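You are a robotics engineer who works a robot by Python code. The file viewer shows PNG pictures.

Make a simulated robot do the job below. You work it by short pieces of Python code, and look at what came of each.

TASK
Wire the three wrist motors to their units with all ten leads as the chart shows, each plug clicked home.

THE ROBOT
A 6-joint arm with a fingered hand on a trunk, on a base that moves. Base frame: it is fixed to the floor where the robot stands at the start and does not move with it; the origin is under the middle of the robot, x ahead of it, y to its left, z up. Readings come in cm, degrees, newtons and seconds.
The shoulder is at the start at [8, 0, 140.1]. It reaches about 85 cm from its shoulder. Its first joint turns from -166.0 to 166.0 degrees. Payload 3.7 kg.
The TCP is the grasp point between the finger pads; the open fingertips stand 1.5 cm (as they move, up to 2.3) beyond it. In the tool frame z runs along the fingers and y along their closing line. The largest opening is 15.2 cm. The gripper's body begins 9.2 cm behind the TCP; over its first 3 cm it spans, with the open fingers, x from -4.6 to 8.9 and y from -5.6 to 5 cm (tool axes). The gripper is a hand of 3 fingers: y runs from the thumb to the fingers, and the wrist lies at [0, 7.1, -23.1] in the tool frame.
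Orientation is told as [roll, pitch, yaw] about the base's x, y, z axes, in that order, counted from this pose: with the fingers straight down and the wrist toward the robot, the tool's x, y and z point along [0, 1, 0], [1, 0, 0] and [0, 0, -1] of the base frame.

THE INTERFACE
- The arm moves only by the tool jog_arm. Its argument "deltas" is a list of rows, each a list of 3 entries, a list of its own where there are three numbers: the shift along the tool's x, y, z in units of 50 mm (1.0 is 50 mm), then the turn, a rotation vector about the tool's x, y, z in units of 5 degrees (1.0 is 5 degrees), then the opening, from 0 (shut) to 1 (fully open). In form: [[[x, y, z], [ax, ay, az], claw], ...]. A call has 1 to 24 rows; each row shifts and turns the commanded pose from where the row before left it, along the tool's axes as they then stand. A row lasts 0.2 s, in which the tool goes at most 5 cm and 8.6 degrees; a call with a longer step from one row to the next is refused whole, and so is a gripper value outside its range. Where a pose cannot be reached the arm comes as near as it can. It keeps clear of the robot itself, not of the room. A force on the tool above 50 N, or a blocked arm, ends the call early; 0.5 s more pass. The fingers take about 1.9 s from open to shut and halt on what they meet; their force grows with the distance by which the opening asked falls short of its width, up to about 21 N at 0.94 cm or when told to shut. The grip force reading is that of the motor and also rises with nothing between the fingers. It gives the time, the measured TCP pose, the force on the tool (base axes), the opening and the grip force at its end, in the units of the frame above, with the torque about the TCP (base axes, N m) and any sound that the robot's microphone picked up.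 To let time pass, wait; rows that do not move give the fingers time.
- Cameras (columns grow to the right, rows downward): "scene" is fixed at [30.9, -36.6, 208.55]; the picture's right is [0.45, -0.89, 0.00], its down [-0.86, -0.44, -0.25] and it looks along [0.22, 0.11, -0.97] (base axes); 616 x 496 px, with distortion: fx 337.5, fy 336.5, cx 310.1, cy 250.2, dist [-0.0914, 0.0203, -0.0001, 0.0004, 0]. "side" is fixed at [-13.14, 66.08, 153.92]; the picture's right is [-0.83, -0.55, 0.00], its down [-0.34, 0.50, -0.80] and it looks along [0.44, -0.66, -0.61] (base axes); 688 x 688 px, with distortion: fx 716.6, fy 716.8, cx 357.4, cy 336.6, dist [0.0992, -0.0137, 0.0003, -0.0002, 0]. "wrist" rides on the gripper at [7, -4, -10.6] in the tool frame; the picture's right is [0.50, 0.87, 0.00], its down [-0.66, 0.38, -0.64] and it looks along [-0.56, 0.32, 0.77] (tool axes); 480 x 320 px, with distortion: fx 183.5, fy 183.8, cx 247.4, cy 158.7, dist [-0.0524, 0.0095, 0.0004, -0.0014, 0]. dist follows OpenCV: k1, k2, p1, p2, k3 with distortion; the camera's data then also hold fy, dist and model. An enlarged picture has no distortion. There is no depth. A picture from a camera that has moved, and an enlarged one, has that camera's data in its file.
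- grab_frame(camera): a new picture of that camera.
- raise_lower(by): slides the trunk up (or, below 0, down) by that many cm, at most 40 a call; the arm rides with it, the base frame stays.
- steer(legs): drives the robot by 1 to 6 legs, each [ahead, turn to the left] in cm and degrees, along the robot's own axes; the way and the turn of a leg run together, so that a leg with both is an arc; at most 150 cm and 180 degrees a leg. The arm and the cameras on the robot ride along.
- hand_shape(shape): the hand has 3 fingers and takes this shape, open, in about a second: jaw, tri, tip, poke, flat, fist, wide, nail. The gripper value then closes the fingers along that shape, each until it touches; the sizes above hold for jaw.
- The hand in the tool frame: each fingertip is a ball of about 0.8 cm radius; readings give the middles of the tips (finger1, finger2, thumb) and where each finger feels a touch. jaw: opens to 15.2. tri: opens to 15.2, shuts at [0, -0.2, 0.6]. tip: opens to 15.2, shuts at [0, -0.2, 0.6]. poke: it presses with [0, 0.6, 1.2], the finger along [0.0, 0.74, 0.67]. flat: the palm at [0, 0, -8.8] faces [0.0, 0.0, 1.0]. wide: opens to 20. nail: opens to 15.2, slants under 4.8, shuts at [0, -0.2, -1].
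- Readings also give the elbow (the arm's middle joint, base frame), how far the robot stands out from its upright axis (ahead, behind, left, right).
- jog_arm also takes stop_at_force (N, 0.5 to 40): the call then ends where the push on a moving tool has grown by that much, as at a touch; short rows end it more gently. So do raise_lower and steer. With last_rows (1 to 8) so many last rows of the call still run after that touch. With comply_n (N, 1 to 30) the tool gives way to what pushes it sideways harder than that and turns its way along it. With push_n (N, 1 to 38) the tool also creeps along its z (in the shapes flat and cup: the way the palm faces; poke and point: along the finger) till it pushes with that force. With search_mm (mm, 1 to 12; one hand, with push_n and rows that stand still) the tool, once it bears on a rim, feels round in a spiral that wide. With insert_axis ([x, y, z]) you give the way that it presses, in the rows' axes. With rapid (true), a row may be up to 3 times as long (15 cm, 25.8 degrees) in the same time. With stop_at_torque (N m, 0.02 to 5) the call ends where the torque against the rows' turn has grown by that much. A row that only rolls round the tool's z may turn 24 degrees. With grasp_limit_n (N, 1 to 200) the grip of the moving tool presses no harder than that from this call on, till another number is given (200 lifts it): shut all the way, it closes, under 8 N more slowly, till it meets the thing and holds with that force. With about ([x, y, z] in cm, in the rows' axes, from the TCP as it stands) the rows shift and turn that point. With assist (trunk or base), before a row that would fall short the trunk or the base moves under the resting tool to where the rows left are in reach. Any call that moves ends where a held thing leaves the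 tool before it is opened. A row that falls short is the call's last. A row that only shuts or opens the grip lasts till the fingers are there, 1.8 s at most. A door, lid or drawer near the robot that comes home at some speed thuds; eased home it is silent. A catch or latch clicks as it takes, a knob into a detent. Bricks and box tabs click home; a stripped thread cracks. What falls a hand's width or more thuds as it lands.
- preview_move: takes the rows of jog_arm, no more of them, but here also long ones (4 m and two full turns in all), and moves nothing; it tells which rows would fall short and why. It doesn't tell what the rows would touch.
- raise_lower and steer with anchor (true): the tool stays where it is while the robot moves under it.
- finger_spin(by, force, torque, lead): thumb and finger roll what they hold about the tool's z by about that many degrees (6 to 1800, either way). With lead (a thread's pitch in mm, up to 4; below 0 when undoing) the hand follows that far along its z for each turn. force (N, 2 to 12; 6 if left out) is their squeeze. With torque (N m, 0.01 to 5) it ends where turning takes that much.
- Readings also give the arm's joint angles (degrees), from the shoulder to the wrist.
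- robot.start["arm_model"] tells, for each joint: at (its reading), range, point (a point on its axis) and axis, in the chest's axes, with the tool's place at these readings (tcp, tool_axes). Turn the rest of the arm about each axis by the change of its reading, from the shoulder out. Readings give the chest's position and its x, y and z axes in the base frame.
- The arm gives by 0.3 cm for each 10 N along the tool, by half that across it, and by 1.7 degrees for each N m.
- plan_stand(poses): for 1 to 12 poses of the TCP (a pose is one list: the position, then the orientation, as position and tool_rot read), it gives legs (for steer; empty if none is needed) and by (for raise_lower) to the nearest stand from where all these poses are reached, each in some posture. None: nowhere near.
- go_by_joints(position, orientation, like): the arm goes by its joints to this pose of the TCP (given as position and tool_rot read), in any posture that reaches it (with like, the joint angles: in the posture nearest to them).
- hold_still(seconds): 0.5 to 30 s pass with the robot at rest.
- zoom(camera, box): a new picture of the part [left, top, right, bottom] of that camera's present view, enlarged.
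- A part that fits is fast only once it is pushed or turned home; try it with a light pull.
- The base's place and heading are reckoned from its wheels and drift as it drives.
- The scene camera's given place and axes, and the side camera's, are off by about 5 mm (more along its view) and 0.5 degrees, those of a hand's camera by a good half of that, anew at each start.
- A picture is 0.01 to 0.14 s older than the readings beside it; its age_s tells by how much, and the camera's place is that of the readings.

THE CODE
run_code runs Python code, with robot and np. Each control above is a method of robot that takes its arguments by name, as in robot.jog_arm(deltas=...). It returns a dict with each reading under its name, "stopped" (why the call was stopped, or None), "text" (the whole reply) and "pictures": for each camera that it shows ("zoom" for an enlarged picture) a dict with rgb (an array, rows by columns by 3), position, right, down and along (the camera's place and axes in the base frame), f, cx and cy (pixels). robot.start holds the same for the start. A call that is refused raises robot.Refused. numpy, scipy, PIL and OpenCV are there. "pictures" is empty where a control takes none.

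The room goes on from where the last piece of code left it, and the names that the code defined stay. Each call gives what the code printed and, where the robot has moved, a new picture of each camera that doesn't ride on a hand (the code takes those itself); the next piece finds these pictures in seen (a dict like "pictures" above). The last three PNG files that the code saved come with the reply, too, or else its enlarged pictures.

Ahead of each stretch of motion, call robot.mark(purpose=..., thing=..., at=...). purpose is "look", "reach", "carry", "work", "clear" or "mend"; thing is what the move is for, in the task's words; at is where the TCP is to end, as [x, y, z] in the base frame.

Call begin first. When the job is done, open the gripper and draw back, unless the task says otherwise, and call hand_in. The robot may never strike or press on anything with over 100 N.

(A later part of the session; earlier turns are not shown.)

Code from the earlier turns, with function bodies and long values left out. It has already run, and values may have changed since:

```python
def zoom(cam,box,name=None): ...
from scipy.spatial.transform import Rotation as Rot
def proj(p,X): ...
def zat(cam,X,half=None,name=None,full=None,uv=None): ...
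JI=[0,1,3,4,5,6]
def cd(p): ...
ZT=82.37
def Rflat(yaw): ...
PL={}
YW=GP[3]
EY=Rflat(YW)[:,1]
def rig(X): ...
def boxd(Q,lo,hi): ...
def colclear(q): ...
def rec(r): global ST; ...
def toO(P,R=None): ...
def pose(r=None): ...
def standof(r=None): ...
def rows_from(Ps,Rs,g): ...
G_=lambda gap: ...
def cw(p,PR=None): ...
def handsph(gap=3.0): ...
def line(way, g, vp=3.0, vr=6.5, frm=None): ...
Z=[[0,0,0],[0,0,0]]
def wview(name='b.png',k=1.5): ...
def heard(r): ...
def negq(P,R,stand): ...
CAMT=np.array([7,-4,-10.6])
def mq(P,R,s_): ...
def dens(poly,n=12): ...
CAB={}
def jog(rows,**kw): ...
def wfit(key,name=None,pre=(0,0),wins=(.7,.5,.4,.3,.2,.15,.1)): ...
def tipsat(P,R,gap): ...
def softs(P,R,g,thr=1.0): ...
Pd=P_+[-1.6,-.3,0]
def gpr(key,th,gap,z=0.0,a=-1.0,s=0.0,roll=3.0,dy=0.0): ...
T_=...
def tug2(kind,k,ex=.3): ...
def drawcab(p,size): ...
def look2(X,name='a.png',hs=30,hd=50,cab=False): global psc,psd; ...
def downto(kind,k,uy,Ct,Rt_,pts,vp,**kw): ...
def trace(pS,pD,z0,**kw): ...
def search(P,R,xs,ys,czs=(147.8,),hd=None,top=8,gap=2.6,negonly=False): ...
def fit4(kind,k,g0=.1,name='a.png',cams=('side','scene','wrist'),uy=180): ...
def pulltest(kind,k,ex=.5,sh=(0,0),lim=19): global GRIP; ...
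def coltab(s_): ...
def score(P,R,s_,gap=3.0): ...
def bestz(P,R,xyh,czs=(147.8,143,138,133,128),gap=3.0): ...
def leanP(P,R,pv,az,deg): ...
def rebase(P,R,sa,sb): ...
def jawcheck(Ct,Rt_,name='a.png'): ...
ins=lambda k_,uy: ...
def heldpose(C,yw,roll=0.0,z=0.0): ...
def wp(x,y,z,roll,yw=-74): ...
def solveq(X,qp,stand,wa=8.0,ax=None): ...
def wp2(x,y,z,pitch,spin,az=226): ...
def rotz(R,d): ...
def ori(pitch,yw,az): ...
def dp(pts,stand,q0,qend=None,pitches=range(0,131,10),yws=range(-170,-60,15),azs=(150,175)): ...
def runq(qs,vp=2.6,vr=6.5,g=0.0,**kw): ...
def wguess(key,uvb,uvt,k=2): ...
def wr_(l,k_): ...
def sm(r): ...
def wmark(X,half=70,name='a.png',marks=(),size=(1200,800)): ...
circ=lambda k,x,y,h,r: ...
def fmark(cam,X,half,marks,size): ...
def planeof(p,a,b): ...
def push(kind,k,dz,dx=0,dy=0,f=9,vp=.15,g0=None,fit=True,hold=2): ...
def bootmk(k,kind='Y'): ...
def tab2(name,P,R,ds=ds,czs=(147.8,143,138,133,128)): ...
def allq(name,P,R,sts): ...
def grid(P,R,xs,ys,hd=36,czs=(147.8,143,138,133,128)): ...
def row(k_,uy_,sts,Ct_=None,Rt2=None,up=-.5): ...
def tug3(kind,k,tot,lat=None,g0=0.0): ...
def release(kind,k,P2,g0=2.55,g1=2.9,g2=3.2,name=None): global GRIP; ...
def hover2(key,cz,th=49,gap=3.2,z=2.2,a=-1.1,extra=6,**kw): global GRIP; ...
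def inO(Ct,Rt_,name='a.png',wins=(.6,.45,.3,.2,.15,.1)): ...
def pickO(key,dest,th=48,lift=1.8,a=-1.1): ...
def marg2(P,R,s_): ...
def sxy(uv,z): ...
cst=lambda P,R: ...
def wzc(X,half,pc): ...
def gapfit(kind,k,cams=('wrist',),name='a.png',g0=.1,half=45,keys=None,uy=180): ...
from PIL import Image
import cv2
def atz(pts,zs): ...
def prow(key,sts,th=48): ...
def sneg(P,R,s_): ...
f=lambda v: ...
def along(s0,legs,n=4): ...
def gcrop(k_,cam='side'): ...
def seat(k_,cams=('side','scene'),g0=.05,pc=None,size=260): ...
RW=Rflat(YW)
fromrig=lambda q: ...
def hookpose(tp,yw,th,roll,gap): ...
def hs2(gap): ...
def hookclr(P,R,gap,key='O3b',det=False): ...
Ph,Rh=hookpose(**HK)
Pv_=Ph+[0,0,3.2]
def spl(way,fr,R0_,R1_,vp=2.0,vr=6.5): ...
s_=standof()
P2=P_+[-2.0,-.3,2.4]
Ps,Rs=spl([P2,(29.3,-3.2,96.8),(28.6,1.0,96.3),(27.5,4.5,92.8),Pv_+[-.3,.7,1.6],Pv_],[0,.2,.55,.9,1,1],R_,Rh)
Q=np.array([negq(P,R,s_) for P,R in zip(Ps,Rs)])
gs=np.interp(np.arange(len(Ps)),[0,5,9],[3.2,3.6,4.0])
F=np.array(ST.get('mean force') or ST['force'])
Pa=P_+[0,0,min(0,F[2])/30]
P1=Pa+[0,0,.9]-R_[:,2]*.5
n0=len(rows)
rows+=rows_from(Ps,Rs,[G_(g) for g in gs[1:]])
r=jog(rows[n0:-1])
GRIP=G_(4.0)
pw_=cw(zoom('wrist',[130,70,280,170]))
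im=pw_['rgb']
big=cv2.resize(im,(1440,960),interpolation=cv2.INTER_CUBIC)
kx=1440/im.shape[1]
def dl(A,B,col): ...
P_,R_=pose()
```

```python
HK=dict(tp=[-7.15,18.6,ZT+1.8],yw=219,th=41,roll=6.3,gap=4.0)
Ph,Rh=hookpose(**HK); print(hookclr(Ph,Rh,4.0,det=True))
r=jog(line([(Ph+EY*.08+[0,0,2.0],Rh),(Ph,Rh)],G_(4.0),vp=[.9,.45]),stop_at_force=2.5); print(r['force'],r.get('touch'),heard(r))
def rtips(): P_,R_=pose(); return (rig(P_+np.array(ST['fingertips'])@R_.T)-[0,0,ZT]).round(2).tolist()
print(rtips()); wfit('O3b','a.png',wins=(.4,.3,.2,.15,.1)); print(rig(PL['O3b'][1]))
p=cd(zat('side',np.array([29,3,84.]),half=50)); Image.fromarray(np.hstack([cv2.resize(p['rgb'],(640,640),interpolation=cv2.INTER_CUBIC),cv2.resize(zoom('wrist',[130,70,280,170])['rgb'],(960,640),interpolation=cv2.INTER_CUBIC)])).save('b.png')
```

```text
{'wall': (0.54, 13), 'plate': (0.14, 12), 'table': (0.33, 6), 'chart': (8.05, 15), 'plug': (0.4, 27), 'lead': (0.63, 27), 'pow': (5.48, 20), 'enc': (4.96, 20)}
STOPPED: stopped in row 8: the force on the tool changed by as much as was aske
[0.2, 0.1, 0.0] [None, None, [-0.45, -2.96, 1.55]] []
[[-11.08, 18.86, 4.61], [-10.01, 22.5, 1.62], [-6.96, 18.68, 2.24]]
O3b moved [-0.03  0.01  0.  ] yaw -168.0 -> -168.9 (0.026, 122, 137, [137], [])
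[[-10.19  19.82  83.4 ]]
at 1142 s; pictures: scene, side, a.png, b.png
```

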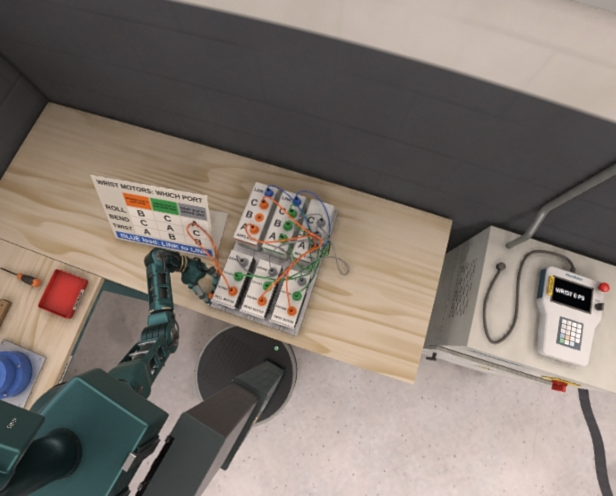

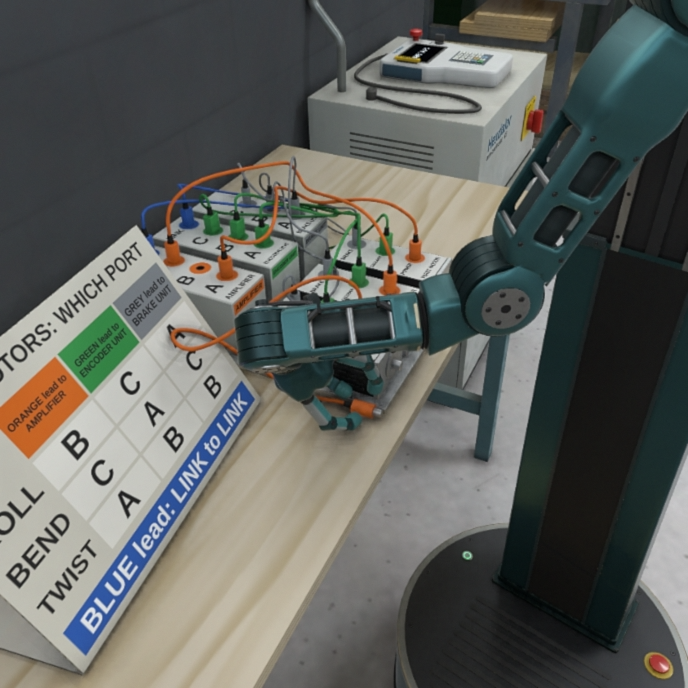

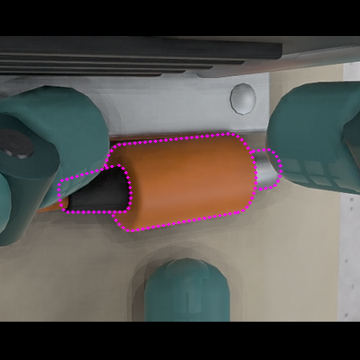

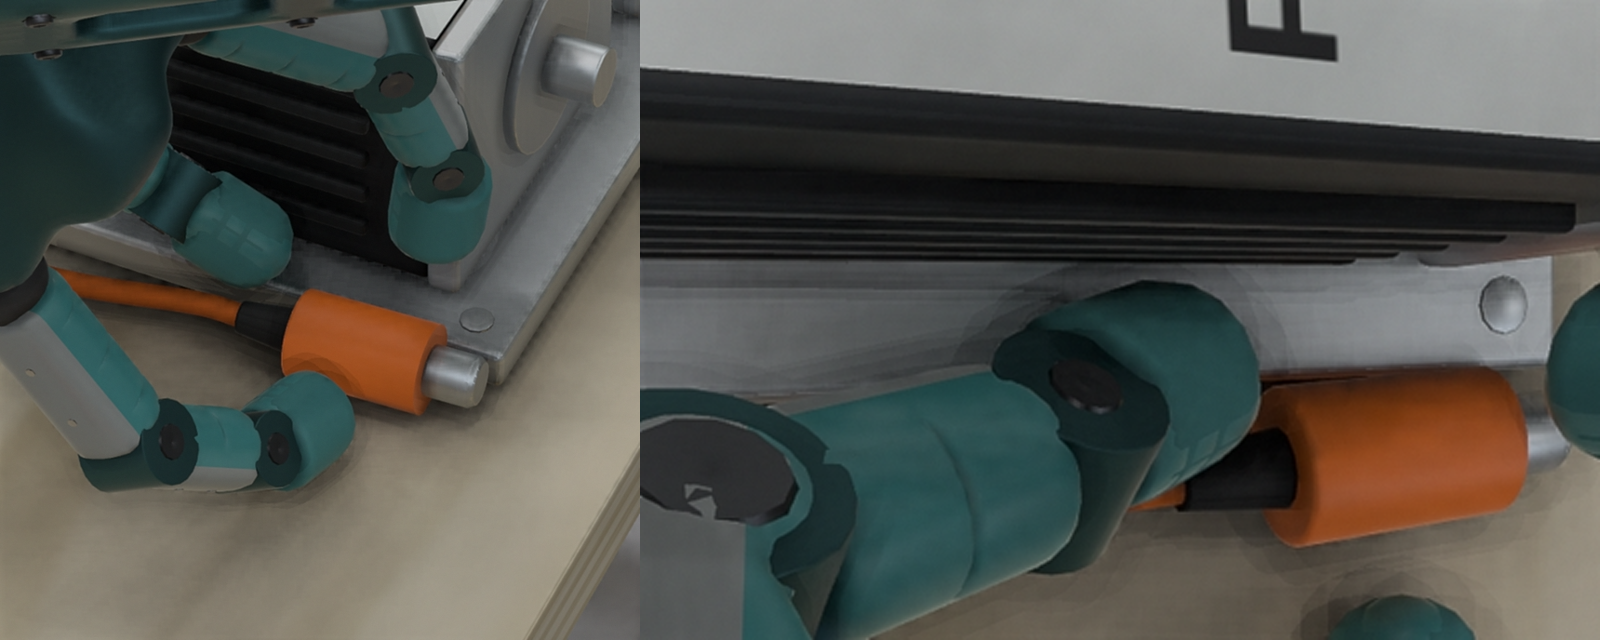

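```python
P_,R_=pose(); print('touch',rig(P_+R_@np.array(ST['touch'][2]))-[0,0,ZT]); print(np.array(ST['fingertips']))
Cp=PL['O3b'][1]; ap=Rflat(PL['O3b'][2])[:,0]; RT=.92; ZP=1.25
def psd(X):
    d=np.atleast_2d(X)-Cp; a=d@ap; rr=np.linalg.norm(d-a[:,None]*ap,axis=1)
    f=lambda a0,a1,r0:np.hypot(np.maximum(np.maximum(a0-a,a-a1),0),np.maximum(rr-r0,0))
    return np.min([f(-1.55,1.55,.93)-.1,f(1.6,2.85,.52),f(-2.35,-1.6,.52),f(-3.05,-2.3,.41),f(-7,-3,.28)],0)
def closeon(P,R,gap):
    o=[]
    for az in (30,150,270):
        rs=np.arange(gap/2+.8,.75,-.02); e=np.array([np.cos(np.radians(az)),np.sin(np.radians(az)),0]); X=P+(rs[:,None]*e+[0,0,.6])@R.T; d=psd(X)-RT; i=np.argmax(d<0) if (d<0).any() else -1
        x=X[i]; n=np.array([psd(x+h)[0]-psd(x-h)[0] for h in np.eye(3)*.01]); n/=np.linalg.norm(n); c=x-n*RT
        o.append((rs[i],x,n,c,np.degrees(np.arccos(n@(R@e))),d[0]))
    return o
def posefrom(xt,yt,zt,z2,yw,th,gap):
    r_=gap/2+.8; roll=np.degrees(np.arcsin((zt-z2)/(1.732*r_))); return hookpose([xt,yt,ZT+zt],yw,th,roll,gap)+(roll,)
def wallc(P,R,gap):
    H=hs2(gap); X=P+H[:,:3]@R.T; Qr=rig(X); return (boxd(Qr,[-11.3,8,80],[8.7,17.3,90.4])-H[:,3]),(boxd(Qr,[-13.0,-14,80],[38,18.75,ZT+ZP])-H[:,3]),X[:,2]-ZT-H[:,3]
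for th,yw,gap,xt,yt in [(41,222,4,-8,18.4),(30,228,4,-7.8,18.45),(25,232,4,-7.7,18.5),(20,235,4.2,-7.6,18.5),(15,238,4.2,-7.5,18.5),(12,241,4.4,-7.45,18.5),(12,241,4.4,-7.45,18.3)]:
    P,R,roll=posefrom(xt,yt,2.35,1.1,yw,th,gap); w_,pl,tb=wallc(P,R,gap); d=hookclr(P,R,gap,det=True)
    print('th',th,'yw',yw,'roll %.0f'%roll,'wall %.2f(%d) plate %.2f(%d) table %.2f(%d)'%(w_.min(),w_.argmin(),pl.min(),pl.argmin(),tb.min(),tb.argmin()),d['pow'],d['lead'],mq(P,R,standof()),'cam',rig(P+R@CAMT).round(1))
    for r_,x,n,c,ang,d0 in closeon(P,R,gap):
        cc=(c-Cp)@Rflat(PL['O3b'][2]); print('     r %.2f open-gap %.2f tip'%(r_,d0),(rig(x)[0]-[0,0,ZT]).round(2),'a %.2f az %.0f'%(cc[0],np.degrees(np.arctan2(cc[2],-cc[1]))),'n.a %.2f'%(n@ap),'cone %.0f'%ang)
```

```text
touch [[-7.13 18.54  1.15]]
[[ 2.4   1.36  0.57]
 [-2.43  1.44  0.6 ]
 [ 0.08 -2.79  0.58]]
th 41 yw 222 roll 15 wall 0.12(12) plate 0.29(12) table 0.11(6) (6.67, 20) (1.14, 12)  18/ 14/12 cam [[-4.7 19.6 97.5]]
     r 0.76 open-gap 1.70 tip [-11.02  19.32   3.09] a 0.86 az 102 n.a -0.00 cone 46
     r 2.60 open-gap 0.16 tip [-11.09  21.72   1.21] a 0.81 az 5 n.a 0.00 cone 40
     r 2.44 open-gap 0.20 tip [-8.32 18.56  2.38] a -1.57 az 135 n.a -0.25 cone 61
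th 30 yw 228 roll 15 wall 0.22(12) plate 0.30(27) table 0.16(6) (5.64, 20) (1.06, 12)  26/ 16/16 cam [[-6.3 18.3 97.9]]
     r 0.76 open-gap 1.56 tip [-11.    18.81   2.77] a 0.86 az 119 n.a -0.00 cone 47
     r 2.80 open-gap -0.13 tip [-11.28  21.59   1.1 ] a 1.01 az 2 n.a 0.00 cone 34
     r 2.36 open-gap 0.29 tip [-8.22 18.57  2.36] a -1.58 az 135 n.a -0.35 cone 58
th 25 yw 232 roll 15 wall 0.15(23) plate 0.30(27) table 0.18(6) (5.12, 20) (1.01, 12)  31/ 16/16 cam [[-6.9 17.6 97.9]]
     r 0.76 open-gap 1.60 tip [-10.94  18.54   2.61] a 0.81 az 128 n.a -0.00 cone 45
     r 2.80 open-gap -0.33 tip [-11.39  21.38   1.1 ] a 1.13 az 2 n.a 0.00 cone 33
     r 2.32 open-gap 0.32 tip [-8.17 18.59  2.34] a -1.59 az 135 n.a -0.40 cone 56
th 20 yw 235 roll 14 wall 0.14(23) plate 0.30(27) table 0.21(6) (4.42, 20) (1.0, 12)  29/ 15/15 cam [[-7.4 16.7 97.8]]
     r 0.76 open-gap 1.77 tip [-10.94  18.3    2.46] a 0.82 az 136 n.a -0.00 cone 43
     r 2.90 open-gap -0.41 tip [-11.59  21.29   1.1 ] a 1.32 az 3 n.a 0.00 cone 33
     r 2.32 open-gap 0.39 tip [-8.18 18.57  2.32] a -1.59 az 136 n.a -0.40 cone 58
th 15 yw 238 roll 14 wall -0.07(23) plate 0.30(27) table 0.23(6) (3.71, 20) (1.0, 12)  28/ 15/15 cam [[-7.7 15.8 97.7]]
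     r 0.76 open-gap 1.88 tip [-10.81  18.05   2.28] a 0.71 az 144 n.a -0.00 cone 40
     r 2.90 open-gap -0.62 tip [-11.63  21.08   1.1 ] a 1.38 az 3 n.a 0.00 cone 33
     r 2.22 open-gap 0.47 tip [-8.18 18.54  2.29] a -1.59 az 138 n.a -0.39 cone 59
th 12 yw 241 roll 14 wall -0.11(23) plate 0.30(27) table 0.25(6) (3.19, 20) (1.0, 12)  22/ 15/14 cam [[-7.8 15.1 97.5]]
     r 0.76 open-gap 2.16 tip [-10.83  17.84   2.18] a 0.73 az 149 n.a -0.00 cone 37
     r 3.00 open-gap -0.74 tip [-11.86  20.95   1.1 ] a 1.40 az 3 n.a 0.23 cone 25
     r 2.22 open-gap 0.50 tip [-8.23 18.49  2.27] a -1.58 az 139 n.a -0.34 cone 64
th 12 yw 241 roll 14 wall -0.11(23) plate 0.30(27) table 0.25(6) (3.06, 20) (1.14, 12)  22/ 14/14 cam [[-7.8 14.9 97.5]]
     r 0.76 open-gap 2.34 tip [-10.83  17.64   2.18] a 0.74 az 152 n.a -0.00 cone 36
     r 3.00 open-gap -0.91 tip [-11.86  20.75   1.1 ] a 0.98 az 4 n.a 0.71 cone 27
     r 1.32 open-gap 0.60 tip [-9.12 18.29  2.17] a -1.00 az 144 n.a -0.00 cone 85
at 1142 s; pictures: none, as the robot has not moved
```

```python
ZP=1.15
for th,yw,gap,xt,yt in [(35,215,4.2,-7.6,18.55),(25,214,4.2,-7.6,18.55),(18,213,4.4,-7.5,18.55),(12,212,4.4,-7.5,18.55),(12,212,4.6,-7.4,18.4),(9,212,4.6,-7.4,18.4)]:
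    P,R,roll=posefrom(xt,yt,2.3,1.05,yw,th,gap); w_,pl,tb=wallc(P,R,gap); d=hookclr(P,R,gap,det=True)
    print('th',th,'yw',yw,'roll %.0f'%roll,'wall %.2f(%d) plate %.2f(%d) table %.2f(%d)'%(w_.min(),w_.argmin(),pl.min(),pl.argmin(),tb.min(),tb.argmin()),d['pow'],d['lead'],mq(P,R,standof()),'cam',rig(P+R@CAMT).round(1),negq(P,R,standof()).round())
    for r_,x,n,c,ang,d0 in closeon(P,R,gap):
        cc=(c-Cp)@Rflat(PL['O3b'][2]); print('     r %.2f open-gap %.2f tip'%(r_,d0),(rig(x)[0]-[0,0,ZT]).round(2),'a %.2f az %.0f'%(cc[0],np.degrees(np.arctan2(cc[2],-cc[1]))),'n.a %.2f'%(n@ap),'cone %.0f'%ang)
```

```text
th 35 yw 215 roll 14 wall 0.08(13) plate 0.35(27) table 0.09(6) (5.78, 20) (0.99, 12)  17/ 15/12 cam [[-5.3 18.6 97.7]] [  45.   14.    0.   73.  -49.  -98. -132.]
     r 0.88 open-gap 1.26 tip [-10.75  19.72   2.97] a 0.56 az 92 n.a -0.00 cone 55
     r 1.92 open-gap 0.77 tip [-10.29  21.69   1.53] a 0.01 az 15 n.a 0.00 cone 45
     r 2.46 open-gap 0.34 tip [-7.98 18.77  2.33] a -1.60 az 132 n.a -0.61 cone 41
th 25 yw 214 roll 14 wall -0.01(13) plate 0.35(27) table 0.14(6) (4.9, 20) (1.02, 27)  21/ 15/14 cam [[-7.1 17.4 97.9]] [  45.    7.    0.   86.  -48.  -94. -130.]
     r 1.58 open-gap 0.84 tip [-11.42  19.3    2.92] a 1.25 az 104 n.a -0.00 cone 61
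     r 1.94 open-gap 0.82 tip [-10.26  21.71   1.45] a -0.02 az 13 n.a 0.00 cone 37
     r 2.48 open-gap 0.34 tip [-7.97 18.75  2.3 ] a -1.60 az 133 n.a -0.62 cone 36
th 18 yw 213 roll 14 wall -0.10(13) plate 0.35(27) table 0.17(6) (4.44, 20) (0.99, 27)  24/ 15/15 cam [[-8.3 16.5 97.7]] [  45.    2.    0.   93.  -48.  -91. -127.]
     r 2.20 open-gap 0.63 tip [-11.97  18.98   2.78] a 1.58 az 113 n.a 0.27 cone 49
     r 1.86 open-gap 1.01 tip [-10.2   21.72   1.46] a -0.08 az 13 n.a 0.00 cone 34
     r 2.52 open-gap 0.42 tip [-7.92 18.78  2.27] a -1.61 az 133 n.a -0.66 cone 31
th 12 yw 212 roll 14 wall -0.20(13) plate 0.35(27) table 0.20(6) (4.3, 20) (0.99, 27)  28/ 15/15 cam [[-9.4 15.8 97.5]] [  45.   -1.    0.   97.  -48.  -87. -123.]
     r 2.54 open-gap 0.40 tip [-12.29  18.77   2.49] a 1.61 az 123 n.a 0.60 cone 32
     r 1.84 open-gap 1.05 tip [-10.15  21.72   1.41] a -0.13 az 11 n.a 0.00 cone 29
     r 2.54 open-gap 0.42 tip [-7.9  18.77  2.25] a -1.62 az 133 n.a -0.67 cone 27
th 12 yw 212 roll 13 wall -0.35(13) plate 0.35(27) table 0.20(6) (4.13, 20) (1.09, 27)  28/ 15/15 cam [[-9.4 15.6 97.5]] [  45.   -2.    0.   98.  -48.  -87. -124.]
     r 2.48 open-gap 0.54 tip [-12.23  18.69   2.49] a 1.60 az 125 n.a 0.53 cone 35
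     r 1.94 open-gap 1.05 tip [-10.15  21.72   1.4 ] a -0.13 az 11 n.a 0.00 cone 29
     r 2.46 open-gap 0.57 tip [-7.96 18.7   2.24] a -1.60 az 135 n.a -0.62 cone 29
th 9 yw 212 roll 13 wall -0.39(13) plate 0.35(27) table 0.21(6) (4.11, 20) (1.09, 27)  30/ 15/15 cam [[-9.9 15.2 97.3]] [  45.   -4.    0.  100.  -48.  -85. -122.]
     r 2.58 open-gap 0.46 tip [-12.32  18.58   2.3 ] a 1.60 az 132 n.a 0.64 cone 29
     r 1.96 open-gap 1.05 tip [-10.15  21.73   1.37] a -0.13 az 10 n.a 0.00 cone 26
     r 2.48 open-gap 0.57 tip [-7.94 18.69  2.22] a -1.61 az 136 n.a -0.63 cone 27
at 1142 s; pictures: none, as the robot has not moved
```

```python
L1_=dens(CAB['O3'][:14],4)
for yw in (185,195,205,215,225):
    PL['tmp']=('O',fromrig([-9.5,24.8,83.4]),YW+yw); P,R=gpr('tmp',48,2.9,0,-1.1,0,2.5); H=handsph(2.9); X=P+H[:,:3]@R.T; X=np.vstack([X,P+R@[0,7.1,-23.1]]); rad=np.r_[H[:,3],5.2]
    d=np.linalg.norm(X[:,None]-L1_[None],axis=2).min(1)-rad-.28; q=negq(P,R,standof())
    print(yw,'lead %.1f(%d)'%(d.min(),d.argmin()),d[18:].round(1),mq(P,R,standof()),None if q is None else q[JI].round(),'cam',(P+R@CAMT).round(1))
Px,Rx,roll=posefrom(-7.6,18.72,2.33,1.12,213,16,4.0); w_,pl,tb=wallc(Px,Rx,4.0); print(roll,w_.min(),w_.argmin(),pl.min(),tb.min(),hookclr(Px,Rx,4.0,det=True),mq(Px,Rx,standof()))
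for r_,x,n,c,ang,d0 in closeon(Px,Rx,4.0):
    cc=(c-Cp)@Rflat(PL['O3b'][2]); print('     r %.2f open-gap %.2f tip'%(r_,d0),(rig(x)[0]-[0,0,ZT]).round(2),'a %.2f az %.0f'%(cc[0],np.degrees(np.arctan2(cc[2],-cc[1]))),'n.a %.2f'%(n@ap),'cone %.0f'%ang)
P_,R_=pose(); rv=Rot.from_matrix(R_.T@Rx).as_rotvec(); print(np.degrees(np.linalg.norm(rv)))
tA=P_+R_@[0,-2.8,.6]; tB=Px+Rx@[0,-2.8,.6]; way=[]
for t,dz,dy in ((.0,.35,.05),(.3,.55,.1),(.6,.6,.1),(.85,.45,.06),(1,.25,.02),(1,0,0)):
    R=R_@Rot.from_rotvec(rv*t).as_matrix(); P=tA+(tB-tA)*t+[0,0,dz]+EY*dy-R@[0,-2.8,.6]; way.append((P,R)); w_,pl,tb=wallc(P,R,4.0)
    print(t,'wall %.2f(%d) plate %.2f table %.2f'%(w_.min(),w_.argmin(),pl.min(),tb.min()),(psd(tipsat(P,R,4.0))-RT).round(2),softs(P,R,4.0,2)[0])
```

```text
185 lead -1.0(22) [ 2.2 -0.4  3.5  2.6 -1.  -0.3]     --     None cam [34.9  2.8 95.1]
195 lead 0.7(22) [2.7 0.7 3.1 2.4 0.7 1.9]     --     None cam [35.7  4.1 95.1]
205 lead 2.1(19) [3.6 2.1 2.7 2.5 2.7 4.5]     --     None cam [36.2  5.6 95.1]
215 lead 2.6(20) [4.8 3.8 2.6 3.  5.1 7.3]  16/  7/ 7 [  46.   36.   32.  -37.  -93. -129.] cam [36.4  7.1 95.1]
225 lead 2.8(20) [ 6.1  5.7  2.8  3.8  7.6 10. ]  22/  9/10 [  43.   31.   42.  -39.  -93. -137.] cam [36.4  8.6 95.1]
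14.44822931307592 0.04455902818612989 13 0.37999999999999257 0.2463214840695701 {'wall': (0.39, 13), 'plate': (0.73, 27), 'table': (0.25, 6), 'chart': (11.1, 13), 'plug': (0.31, 27), 'lead': (0.91, 27), 'pow': (4.52, 20), 'enc': (6.98, 15)}  25/ 16/15
     r 2.36 open-gap 0.33 tip [-12.05  18.94   2.73] a 1.58 az 115 n.a 0.35 cone 46
     r 1.80 open-gap 0.89 tip [-10.12  21.72   1.47] a -0.16 az 13 n.a 0.00 cone 34
     r 2.48 open-gap 0.28 tip [-7.88 18.87  2.3 ] a -1.62 az 130 n.a -0.70 cone 29
25.4918014143155
0.0 wall 0.37(13) plate 0.52 table 1.03 [2.08 0.9  0.59] {'O3': (0.8, 12)}
0.3 wall 0.35(13) plate 0.82 table 1.07 [1.79 1.   0.75] {'O3': (1.0, 12)}
0.6 wall 0.27(13) plate 0.92 table 0.99 [1.35 1.03 0.73] {'O3': (1.1, 12)}
0.85 wall 0.15(13) plate 0.81 table 0.75 [0.86 0.97 0.56] {'O3': (1.0, 12)}
1 wall 0.06(13) plate 0.63 table 0.50 [0.51 0.92 0.41] {'O3': (1.0, 12)}
1 wall 0.04(13) plate 0.38 table 0.25 [0.33 0.89 0.28] {'O3': (0.8, 12)}
at 1142 s; pictures: none, as the robot has not moved
```

```python
robot.mark(purpose='reach',thing='orange lead',at=toO(Px).tolist())
w2=way[1:4]+[(Px+EY*.04+[0,0,.05],Rx)]
r=jog(line(w2,G_(4.0),vp=[1.2,1.2,1.0,.3],vr=4.5),stop_at_force=2.5); print(r['force'],r.get('touch'),heard(r))
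print(rtips()); wfit('O3b','a.png',wins=(.4,.3,.2,.15,.1)); print(rig(PL['O3b'][1]))
def duo(X,name='b.png'):
    p=cd(zat('side',X,half=50)); Image.fromarray(np.hstack([cv2.resize(p['rgb'],(640,640),interpolation=cv2.INTER_CUBIC),cv2.resize(zoom('wrist',[160,80,340,200])['rgb'],(960,640),interpolation=cv2.INTER_CUBIC)])).save(name)
duo(np.array([29,3,84.]))
```

```text
[-0.7, 0.0, 0.7] None []
[[-12.4, 18.71, 2.81], [-10.24, 22.67, 1.08], [-7.49, 18.69, 2.28]]
O3b moved [0.08 0.04 0.  ] yaw -168.9 -> -169.1 (0.017, 115, 135, [135], [])
[[-10.1   19.85  83.4 ]]
at 1144 s; pictures: scene, side, a.png, b.png
```

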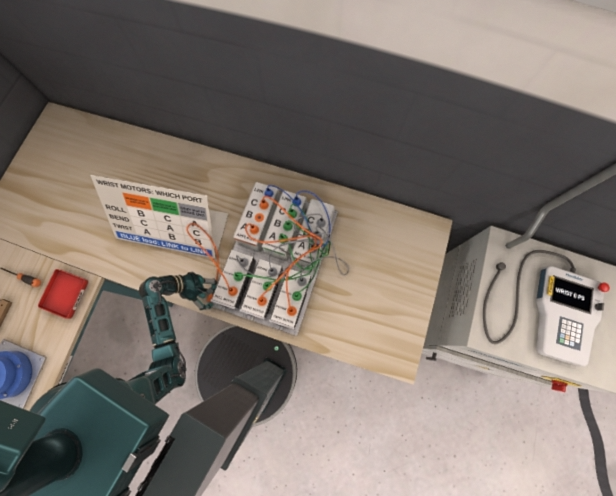

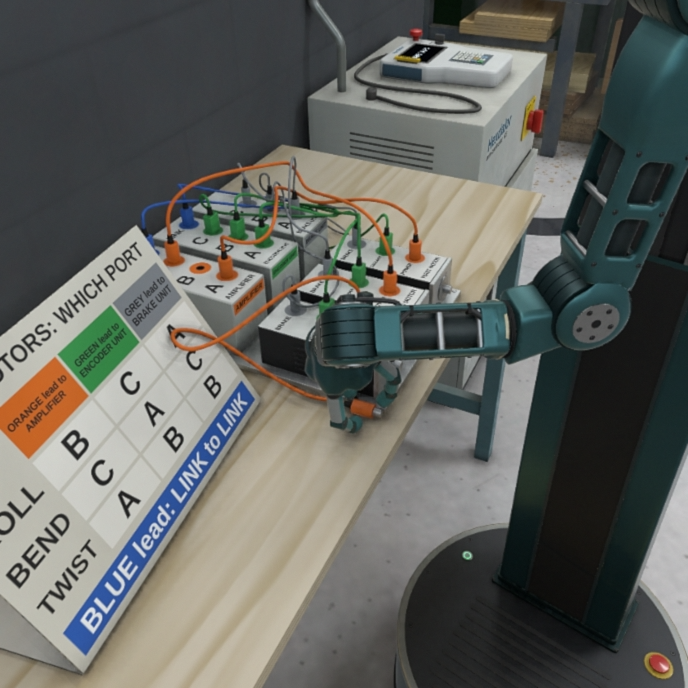

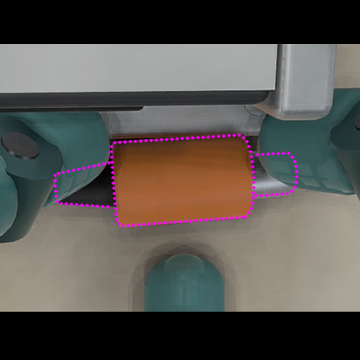

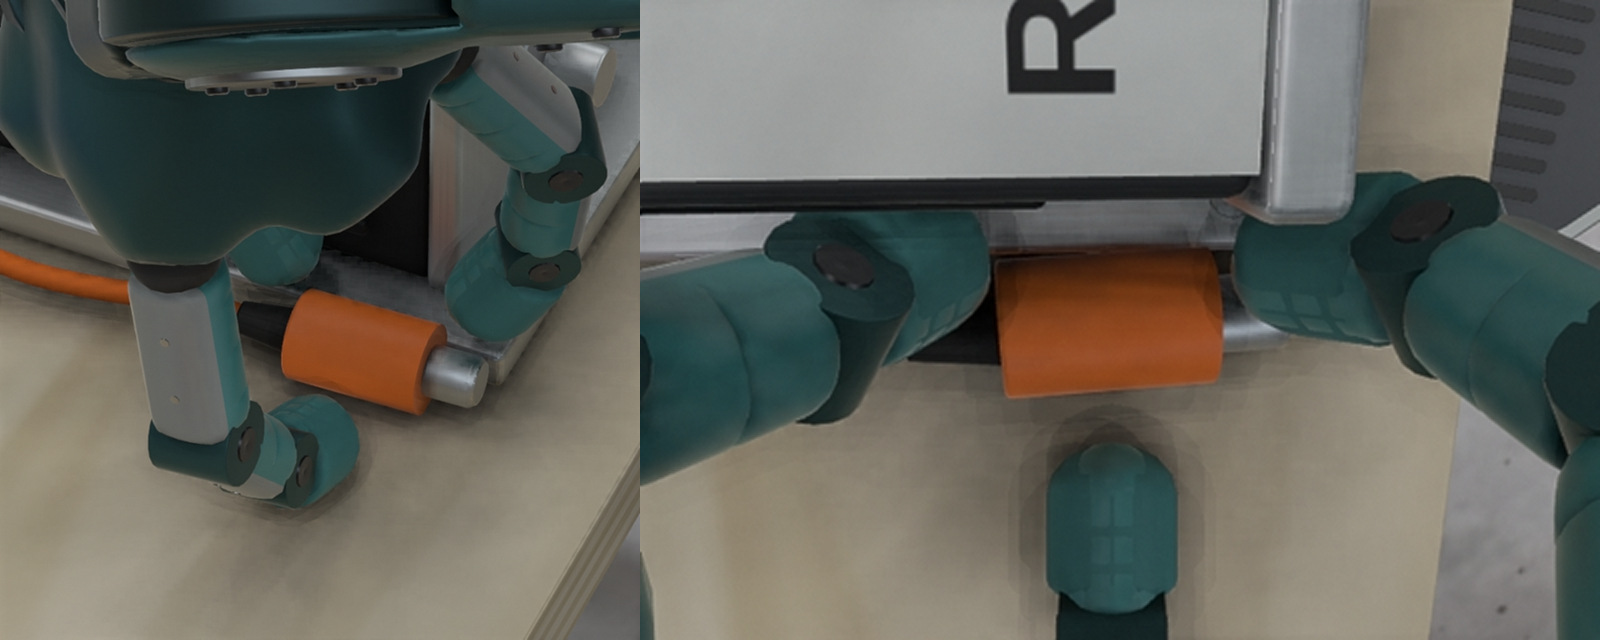

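```python
Px,Rx,roll=posefrom(-7.6,18.68,2.27,1.08,212.5,11.5,4.0); print((rig(tipsat(Px,Rx,4.0))-[0,0,ZT]).round(2),[x.min().round(2) for x in wallc(Px,Rx,4.0)])
robot.mark(purpose='reach',thing='orange lead',at=toO(Px).tolist())
r=jog(line([(Px,Rx)],G_(4.0),vp=.3,vr=2.5)+[Z+[G_(1.6)]]*3,grasp_limit_n=8); GRIP=G_(1.6); print(r['force'],r.get('mean force'),r.get('touch'),r['finger_force'],r['finger_gap'],heard(r))
print(rtips(),np.array(r['fingertips'])); wfit('O3b','a.png',wins=(.5,.4,.3,.2,.15,.1)); print(rig(PL['O3b'][1])); duo(np.array([29,3,84.]))
```

```text
[[-12.44  18.62   2.49]
 [-10.13  22.65   1.08]
 [ -7.6   18.68   2.27]] [np.float64(-0.07), np.float64(0.32), np.float64(0.23)]
[0.6, 0.2, 1.3] [0.0, -0.19, 1.51] [[1.09, 0.98, 1.31], [-1.1, 0.53, 0.81], [-0.55, -1.62, 1.13]] 7.1 2.42 []
[[-11.44, 19.17, 2.47], [-10.06, 21.59, 1.58], [-8.4, 19.24, 2.37]] [[ 1.49  0.91  0.48]
 [-1.44  0.93  0.51]
 [-0.05 -1.71  0.43]]
O3b moved [0.2  0.31 0.  ] yaw -169.1 -> -170.0 (0.016, 52, 64, [64], [])
[[-9.86 20.13 83.4 ]]
at 1146 s; pictures: scene, side, a.png, b.png
```

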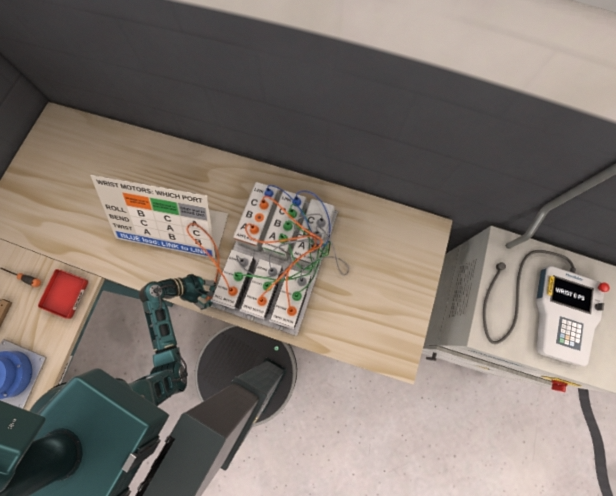

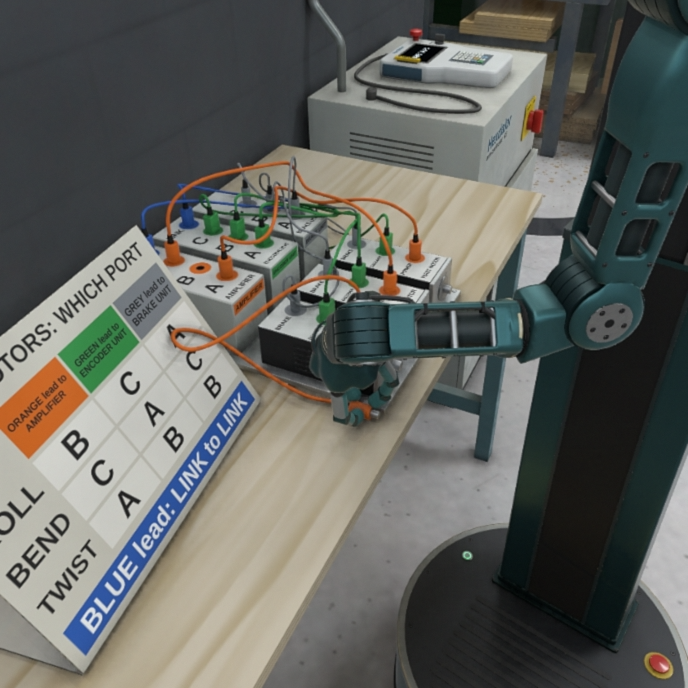

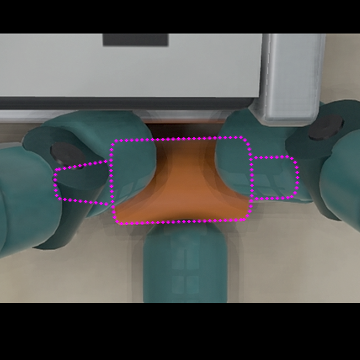

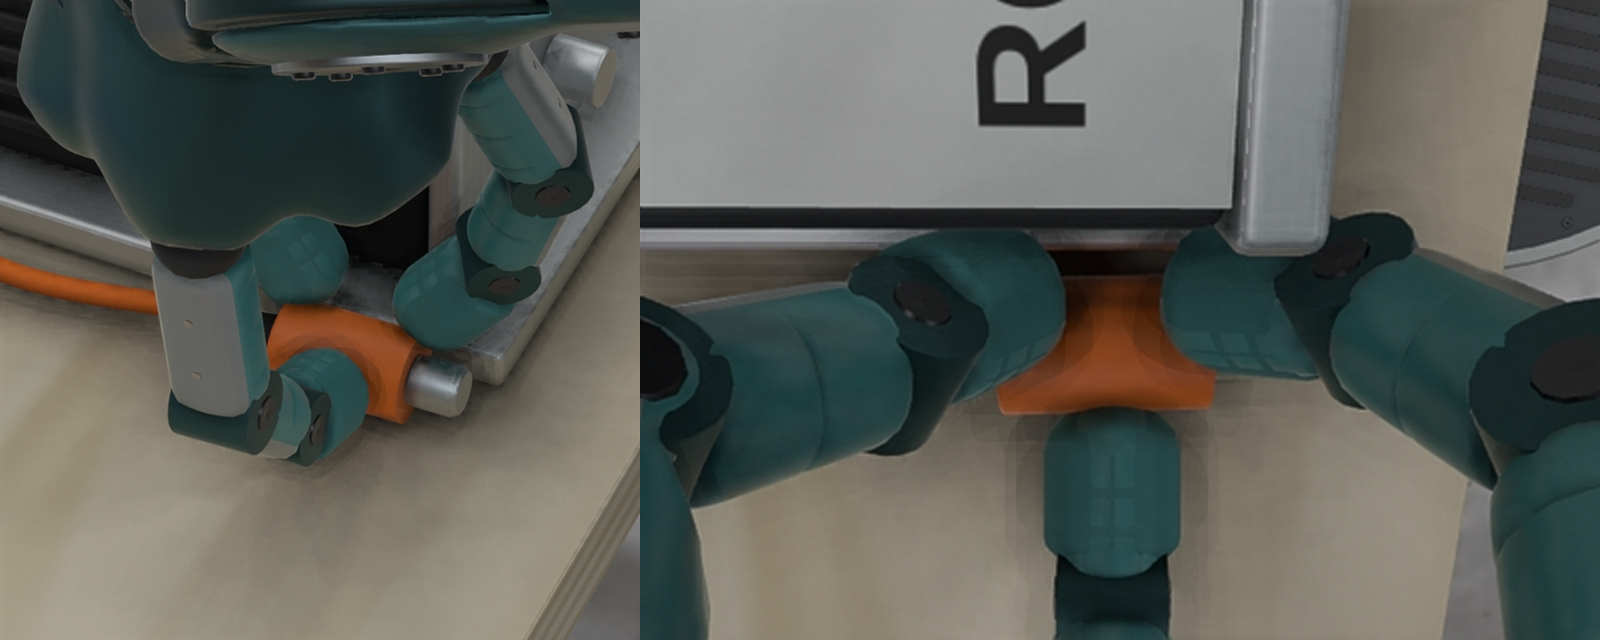

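```python
P_,R_=pose(); Cn=PL['O3b'][1].copy(); an=Rflat(PL['O3b'][2])[:,0]; Cg=fromrig([-9.4,24.9,83.4]); way=[]
for tp,ty,tr in ((.18,0,0),(.4,.15,.25),(.62,.42,.55),(.83,.75,.85),(1,1,1)):
    Rr=Rflat(32*ty)@Rot.from_rotvec(-an*np.radians(12*tr)).as_matrix(); Cc=Cn+(Cg-Cn)*tp+[0,0,.12]
    P,R=Cc+Rr@(P_-Cn),Rr@R_; way.append((P,R)); w_,pl,tb=wallc(P,R,1.9)
    print('wall %.2f plate %.2f table %.2f'%(w_.min(),pl.min(),tb.min()),(rig(tipsat(P,R,1.9))-[0,0,ZT]).round(2).tolist(),softs(P,R,1.9,2)[0],mq(P,R,standof()))
```

```text
wall 1.20 plate 0.89 table 0.75 [[-11.34, 19.95, 2.49], [-9.89, 22.46, 1.6], [-8.32, 19.98, 2.35]] {'O3': (0.5, 12)}  27/ 16/16
wall 2.11 plate 1.51 table 0.85 [[-11.14, 20.8, 2.43], [-9.91, 23.47, 1.68], [-8.13, 21.1, 2.29]] {'O3': (0.5, 12)}  31/ 16/16
wall 2.27 plate 2.05 table 0.96 [[-10.82, 21.57, 2.36], [-10.02, 24.43, 1.77], [-7.89, 22.32, 2.22]] {'O3': (1.2, 12)}  37/ 16/15
wall 2.05 plate 2.56 table 1.05 [[-10.39, 22.3, 2.29], [-10.14, 25.29, 1.85], [-7.65, 23.59, 2.15]] {}  29/ 16/14
wall 2.16 plate 2.97 table 1.10 [[-10.04, 22.97, 2.25], [-10.21, 25.98, 1.9], [-7.51, 24.63, 2.11]] {}  20/ 16/14
at 1146 s; pictures: none, as the robot has not moved
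```

```python
robot.mark(purpose='carry',thing='orange lead',at=toO(way[-1][0]).tolist())
r=jog(line(way,0.0,vp=.6,vr=5),stop_at_force=5); print(r['force'],r.get('touch'),r['finger_force'],r['finger_gap'],heard(r)); print(rtips())
PL['O3b']=('O',Cg.copy(),PL['O3b'][2]+32); wfit('O3b','a.png',wins=(.9,.6,.4,.3,.2,.15,.1)); print(rig(PL['O3b'][1]),PL['O3b'][2]-YW); duo(np.array([28,7,84.])); look2(np.array([36,8,90.]),'c.png',hs=60,hd=130)
```

```text
[0.4, -1.2, 5.1] [[1.13, 0.88, 1.36], [-1.1, 0.63, 1.33], [-0.39, -1.8, 1.23]] 8.1 2.27 []
[[-9.96, 23.13, 2.4], [-10.1, 25.73, 2.15], [-7.39, 24.62, 2.27]]
O3b moved [ 0.16 -0.04  0.  ] yaw -138.0 -> -138.9 (0.015, 47, 59, [59], [])
[[-9.25 24.83 83.4 ]] -147.29881392445313
at 1149 s; pictures: scene, side, a.png, b.png, c.png
```

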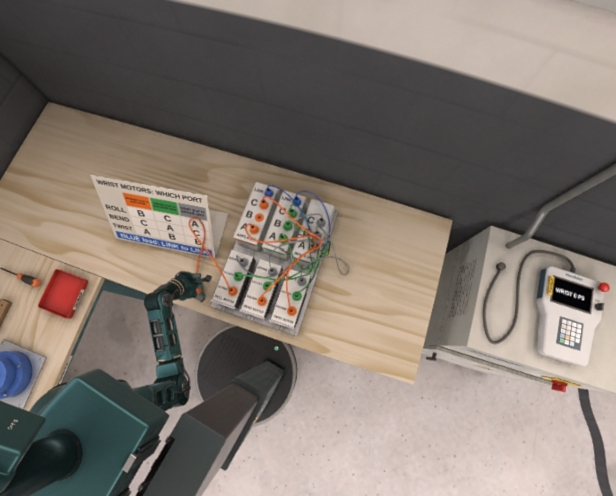

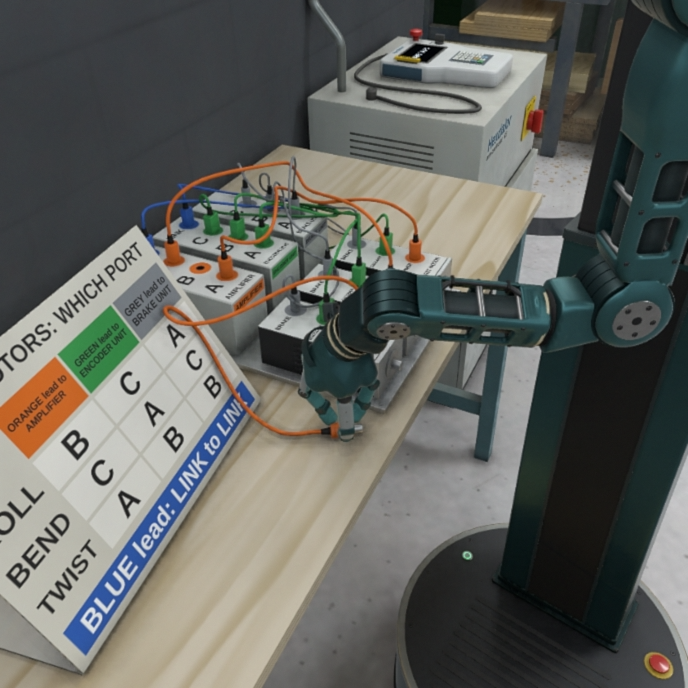

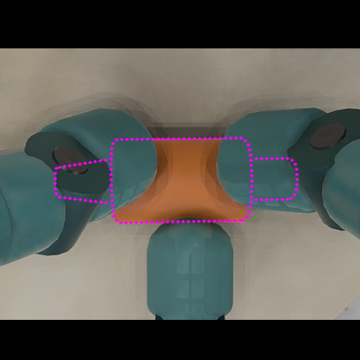

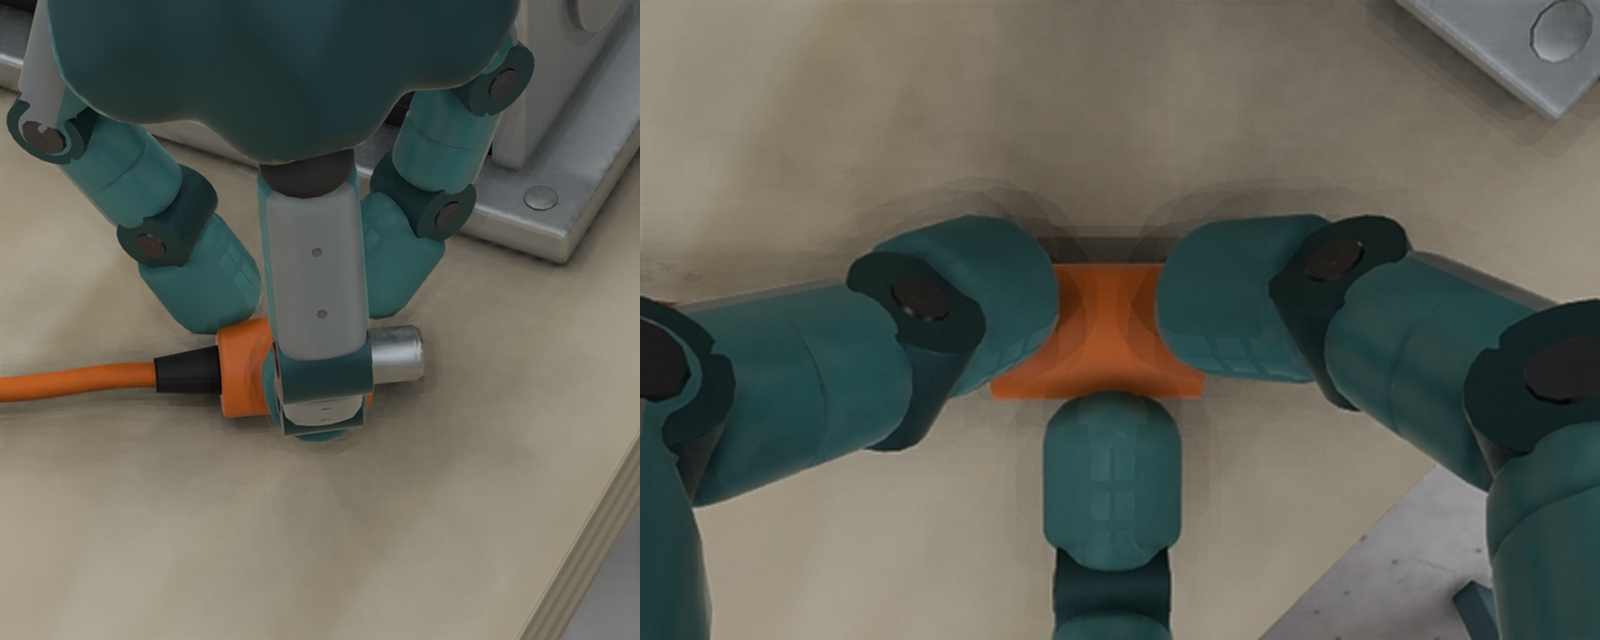

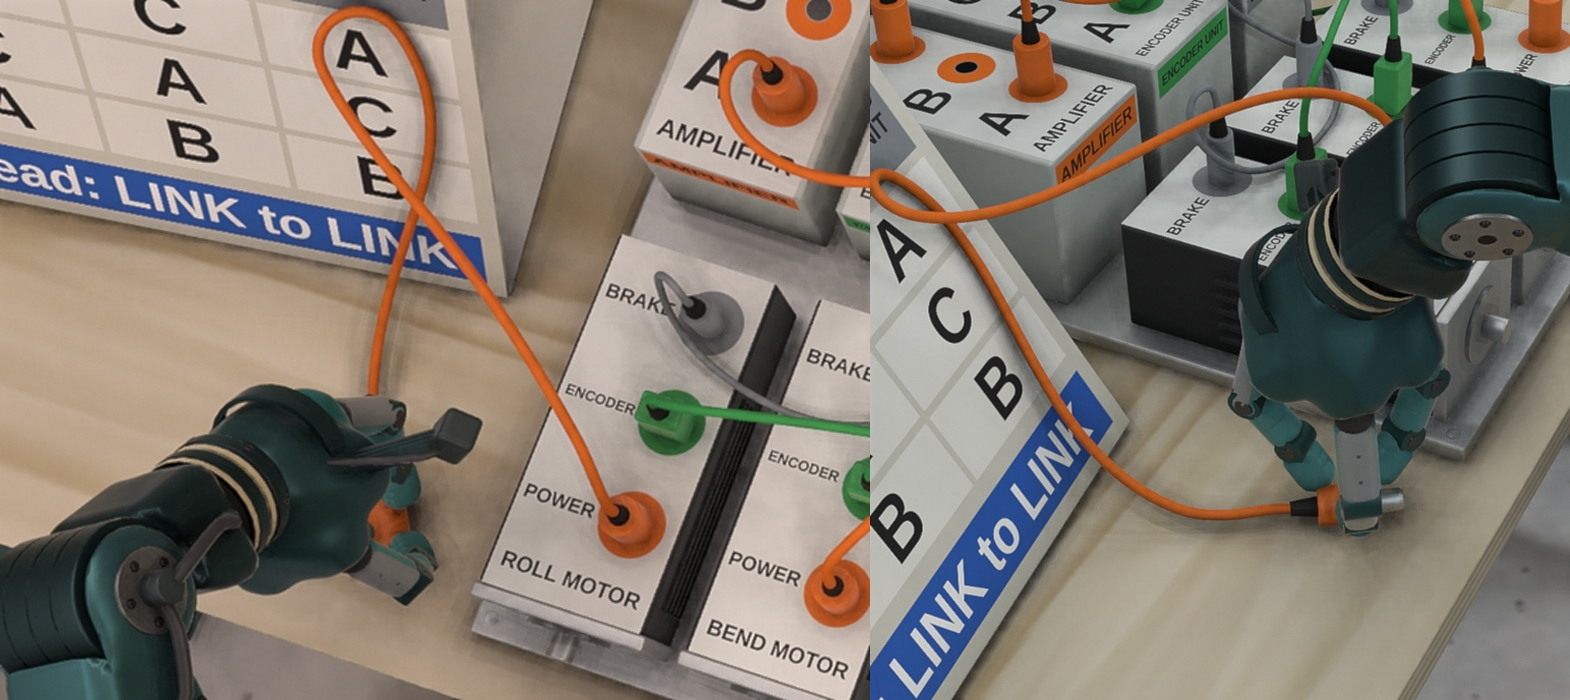

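```python
P_,R_=pose(); Cn=PL['O3b'][1].copy(); Cp=Cn; ap=Rflat(PL['O3b'][2])[:,0]
Pd=P_-[0,0,.85]; T_=tipsat(Pd,R_,3.9); print((rig(T_)-[0,0,ZT]).round(2),(psd(T_)-.8).round(2))
robot.mark(purpose='reach',thing='orange lead',at=toO(Pd).tolist())
r=jog(line([(P_-[0,0,.15],R_),(Pd,R_)],[G_(3.6),G_(3.9)],vp=.4)); GRIP=G_(3.9); print(r['force'],r.get('touch'),heard(r),rtips())
wfit('O3b','a.png',wins=(.9,.6,.4,.3,.2,.15,.1)); print(rig(PL['O3b'][1]),PL['O3b'][2]-YW); duo(np.array([28,7,84.])); look2(np.array([36,8,90.]),'c.png',hs=60,hd=130)
```

```text
Traceback (most recent call last):
  File "code586", line 2, in <module>
    Pd=P_-[0,0,.85]; T_=tipsat(Pd,R_,3.9); print((rig(T_)-[0,0,ZT]).round(2),(psd(T_)-.8).round(2))
                                                                              ~~~^^^^
TypeError: 'dict' object is not callable
at 1149 s; pictures: none, as the robot has not moved
```

```python
def plugsd(X,key='O3b'):
    Cp=PL[key][1]; ap=Rflat(PL[key][2])[:,0]; d=np.atleast_2d(X)-Cp; a=d@ap; rr=np.linalg.norm(d-a[:,None]*ap,axis=1)
    f=lambda a0,a1,r0:np.hypot(np.maximum(np.maximum(a0-a,a-a1),0),np.maximum(rr-r0,0))
    return np.min([f(-1.55,1.55,.93)-.1,f(1.6,2.85,.52),f(-2.35,-1.6,.52),f(-3.05,-2.3,.41),f(-7,-3,.28)],0)
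P_,R_=pose(); Pd=P_-[0,0,.85]; T_=tipsat(Pd,R_,3.9); cl=plugsd(T_)-.8; print((rig(T_)-[0,0,ZT]).round(2),cl.round(2))
if cl.min()>-.1 and (T_[:,2]-ZT).min()>.85:
    robot.mark(purpose='reach',thing='orange lead',at=toO(Pd).tolist())
    r=jog(line([(P_-[0,0,.15],R_),(Pd,R_)],[G_(3.6),G_(3.9)],vp=.4)); GRIP=G_(3.9); print(r['force'],r.get('touch'),heard(r),rtips())
    wfit('O3b','a.png',wins=(.9,.6,.4,.3,.2,.15,.1)); print(rig(PL['O3b'][1]),PL['O3b'][2]-YW); duo(np.array([28,7,84.])); look2(np.array([36,8,90.]),'c.png',hs=60,hd=130)
```

```text
[[-10.5   22.05   1.59]
 [-10.76  26.77   1.03]
 [ -6.51  24.65   1.37]] [0.4  0.62 0.09]
[0.4, 0.2, 2.2] [None, [-2.5, 0.98, 1.42], None] [] [[-10.65, 22.13, 1.45], [-10.99, 26.91, 0.94], [-6.55, 24.7, 1.26]]
O3b moved [-0.84  0.29  0.  ] yaw -138.9 -> -161.5 (0.015, 145, 151, [151], [])
[[-10.04  25.24  83.4 ]] -169.86208560922358
at 1150 s; pictures: scene, side, a.png, b.png, c.png
```

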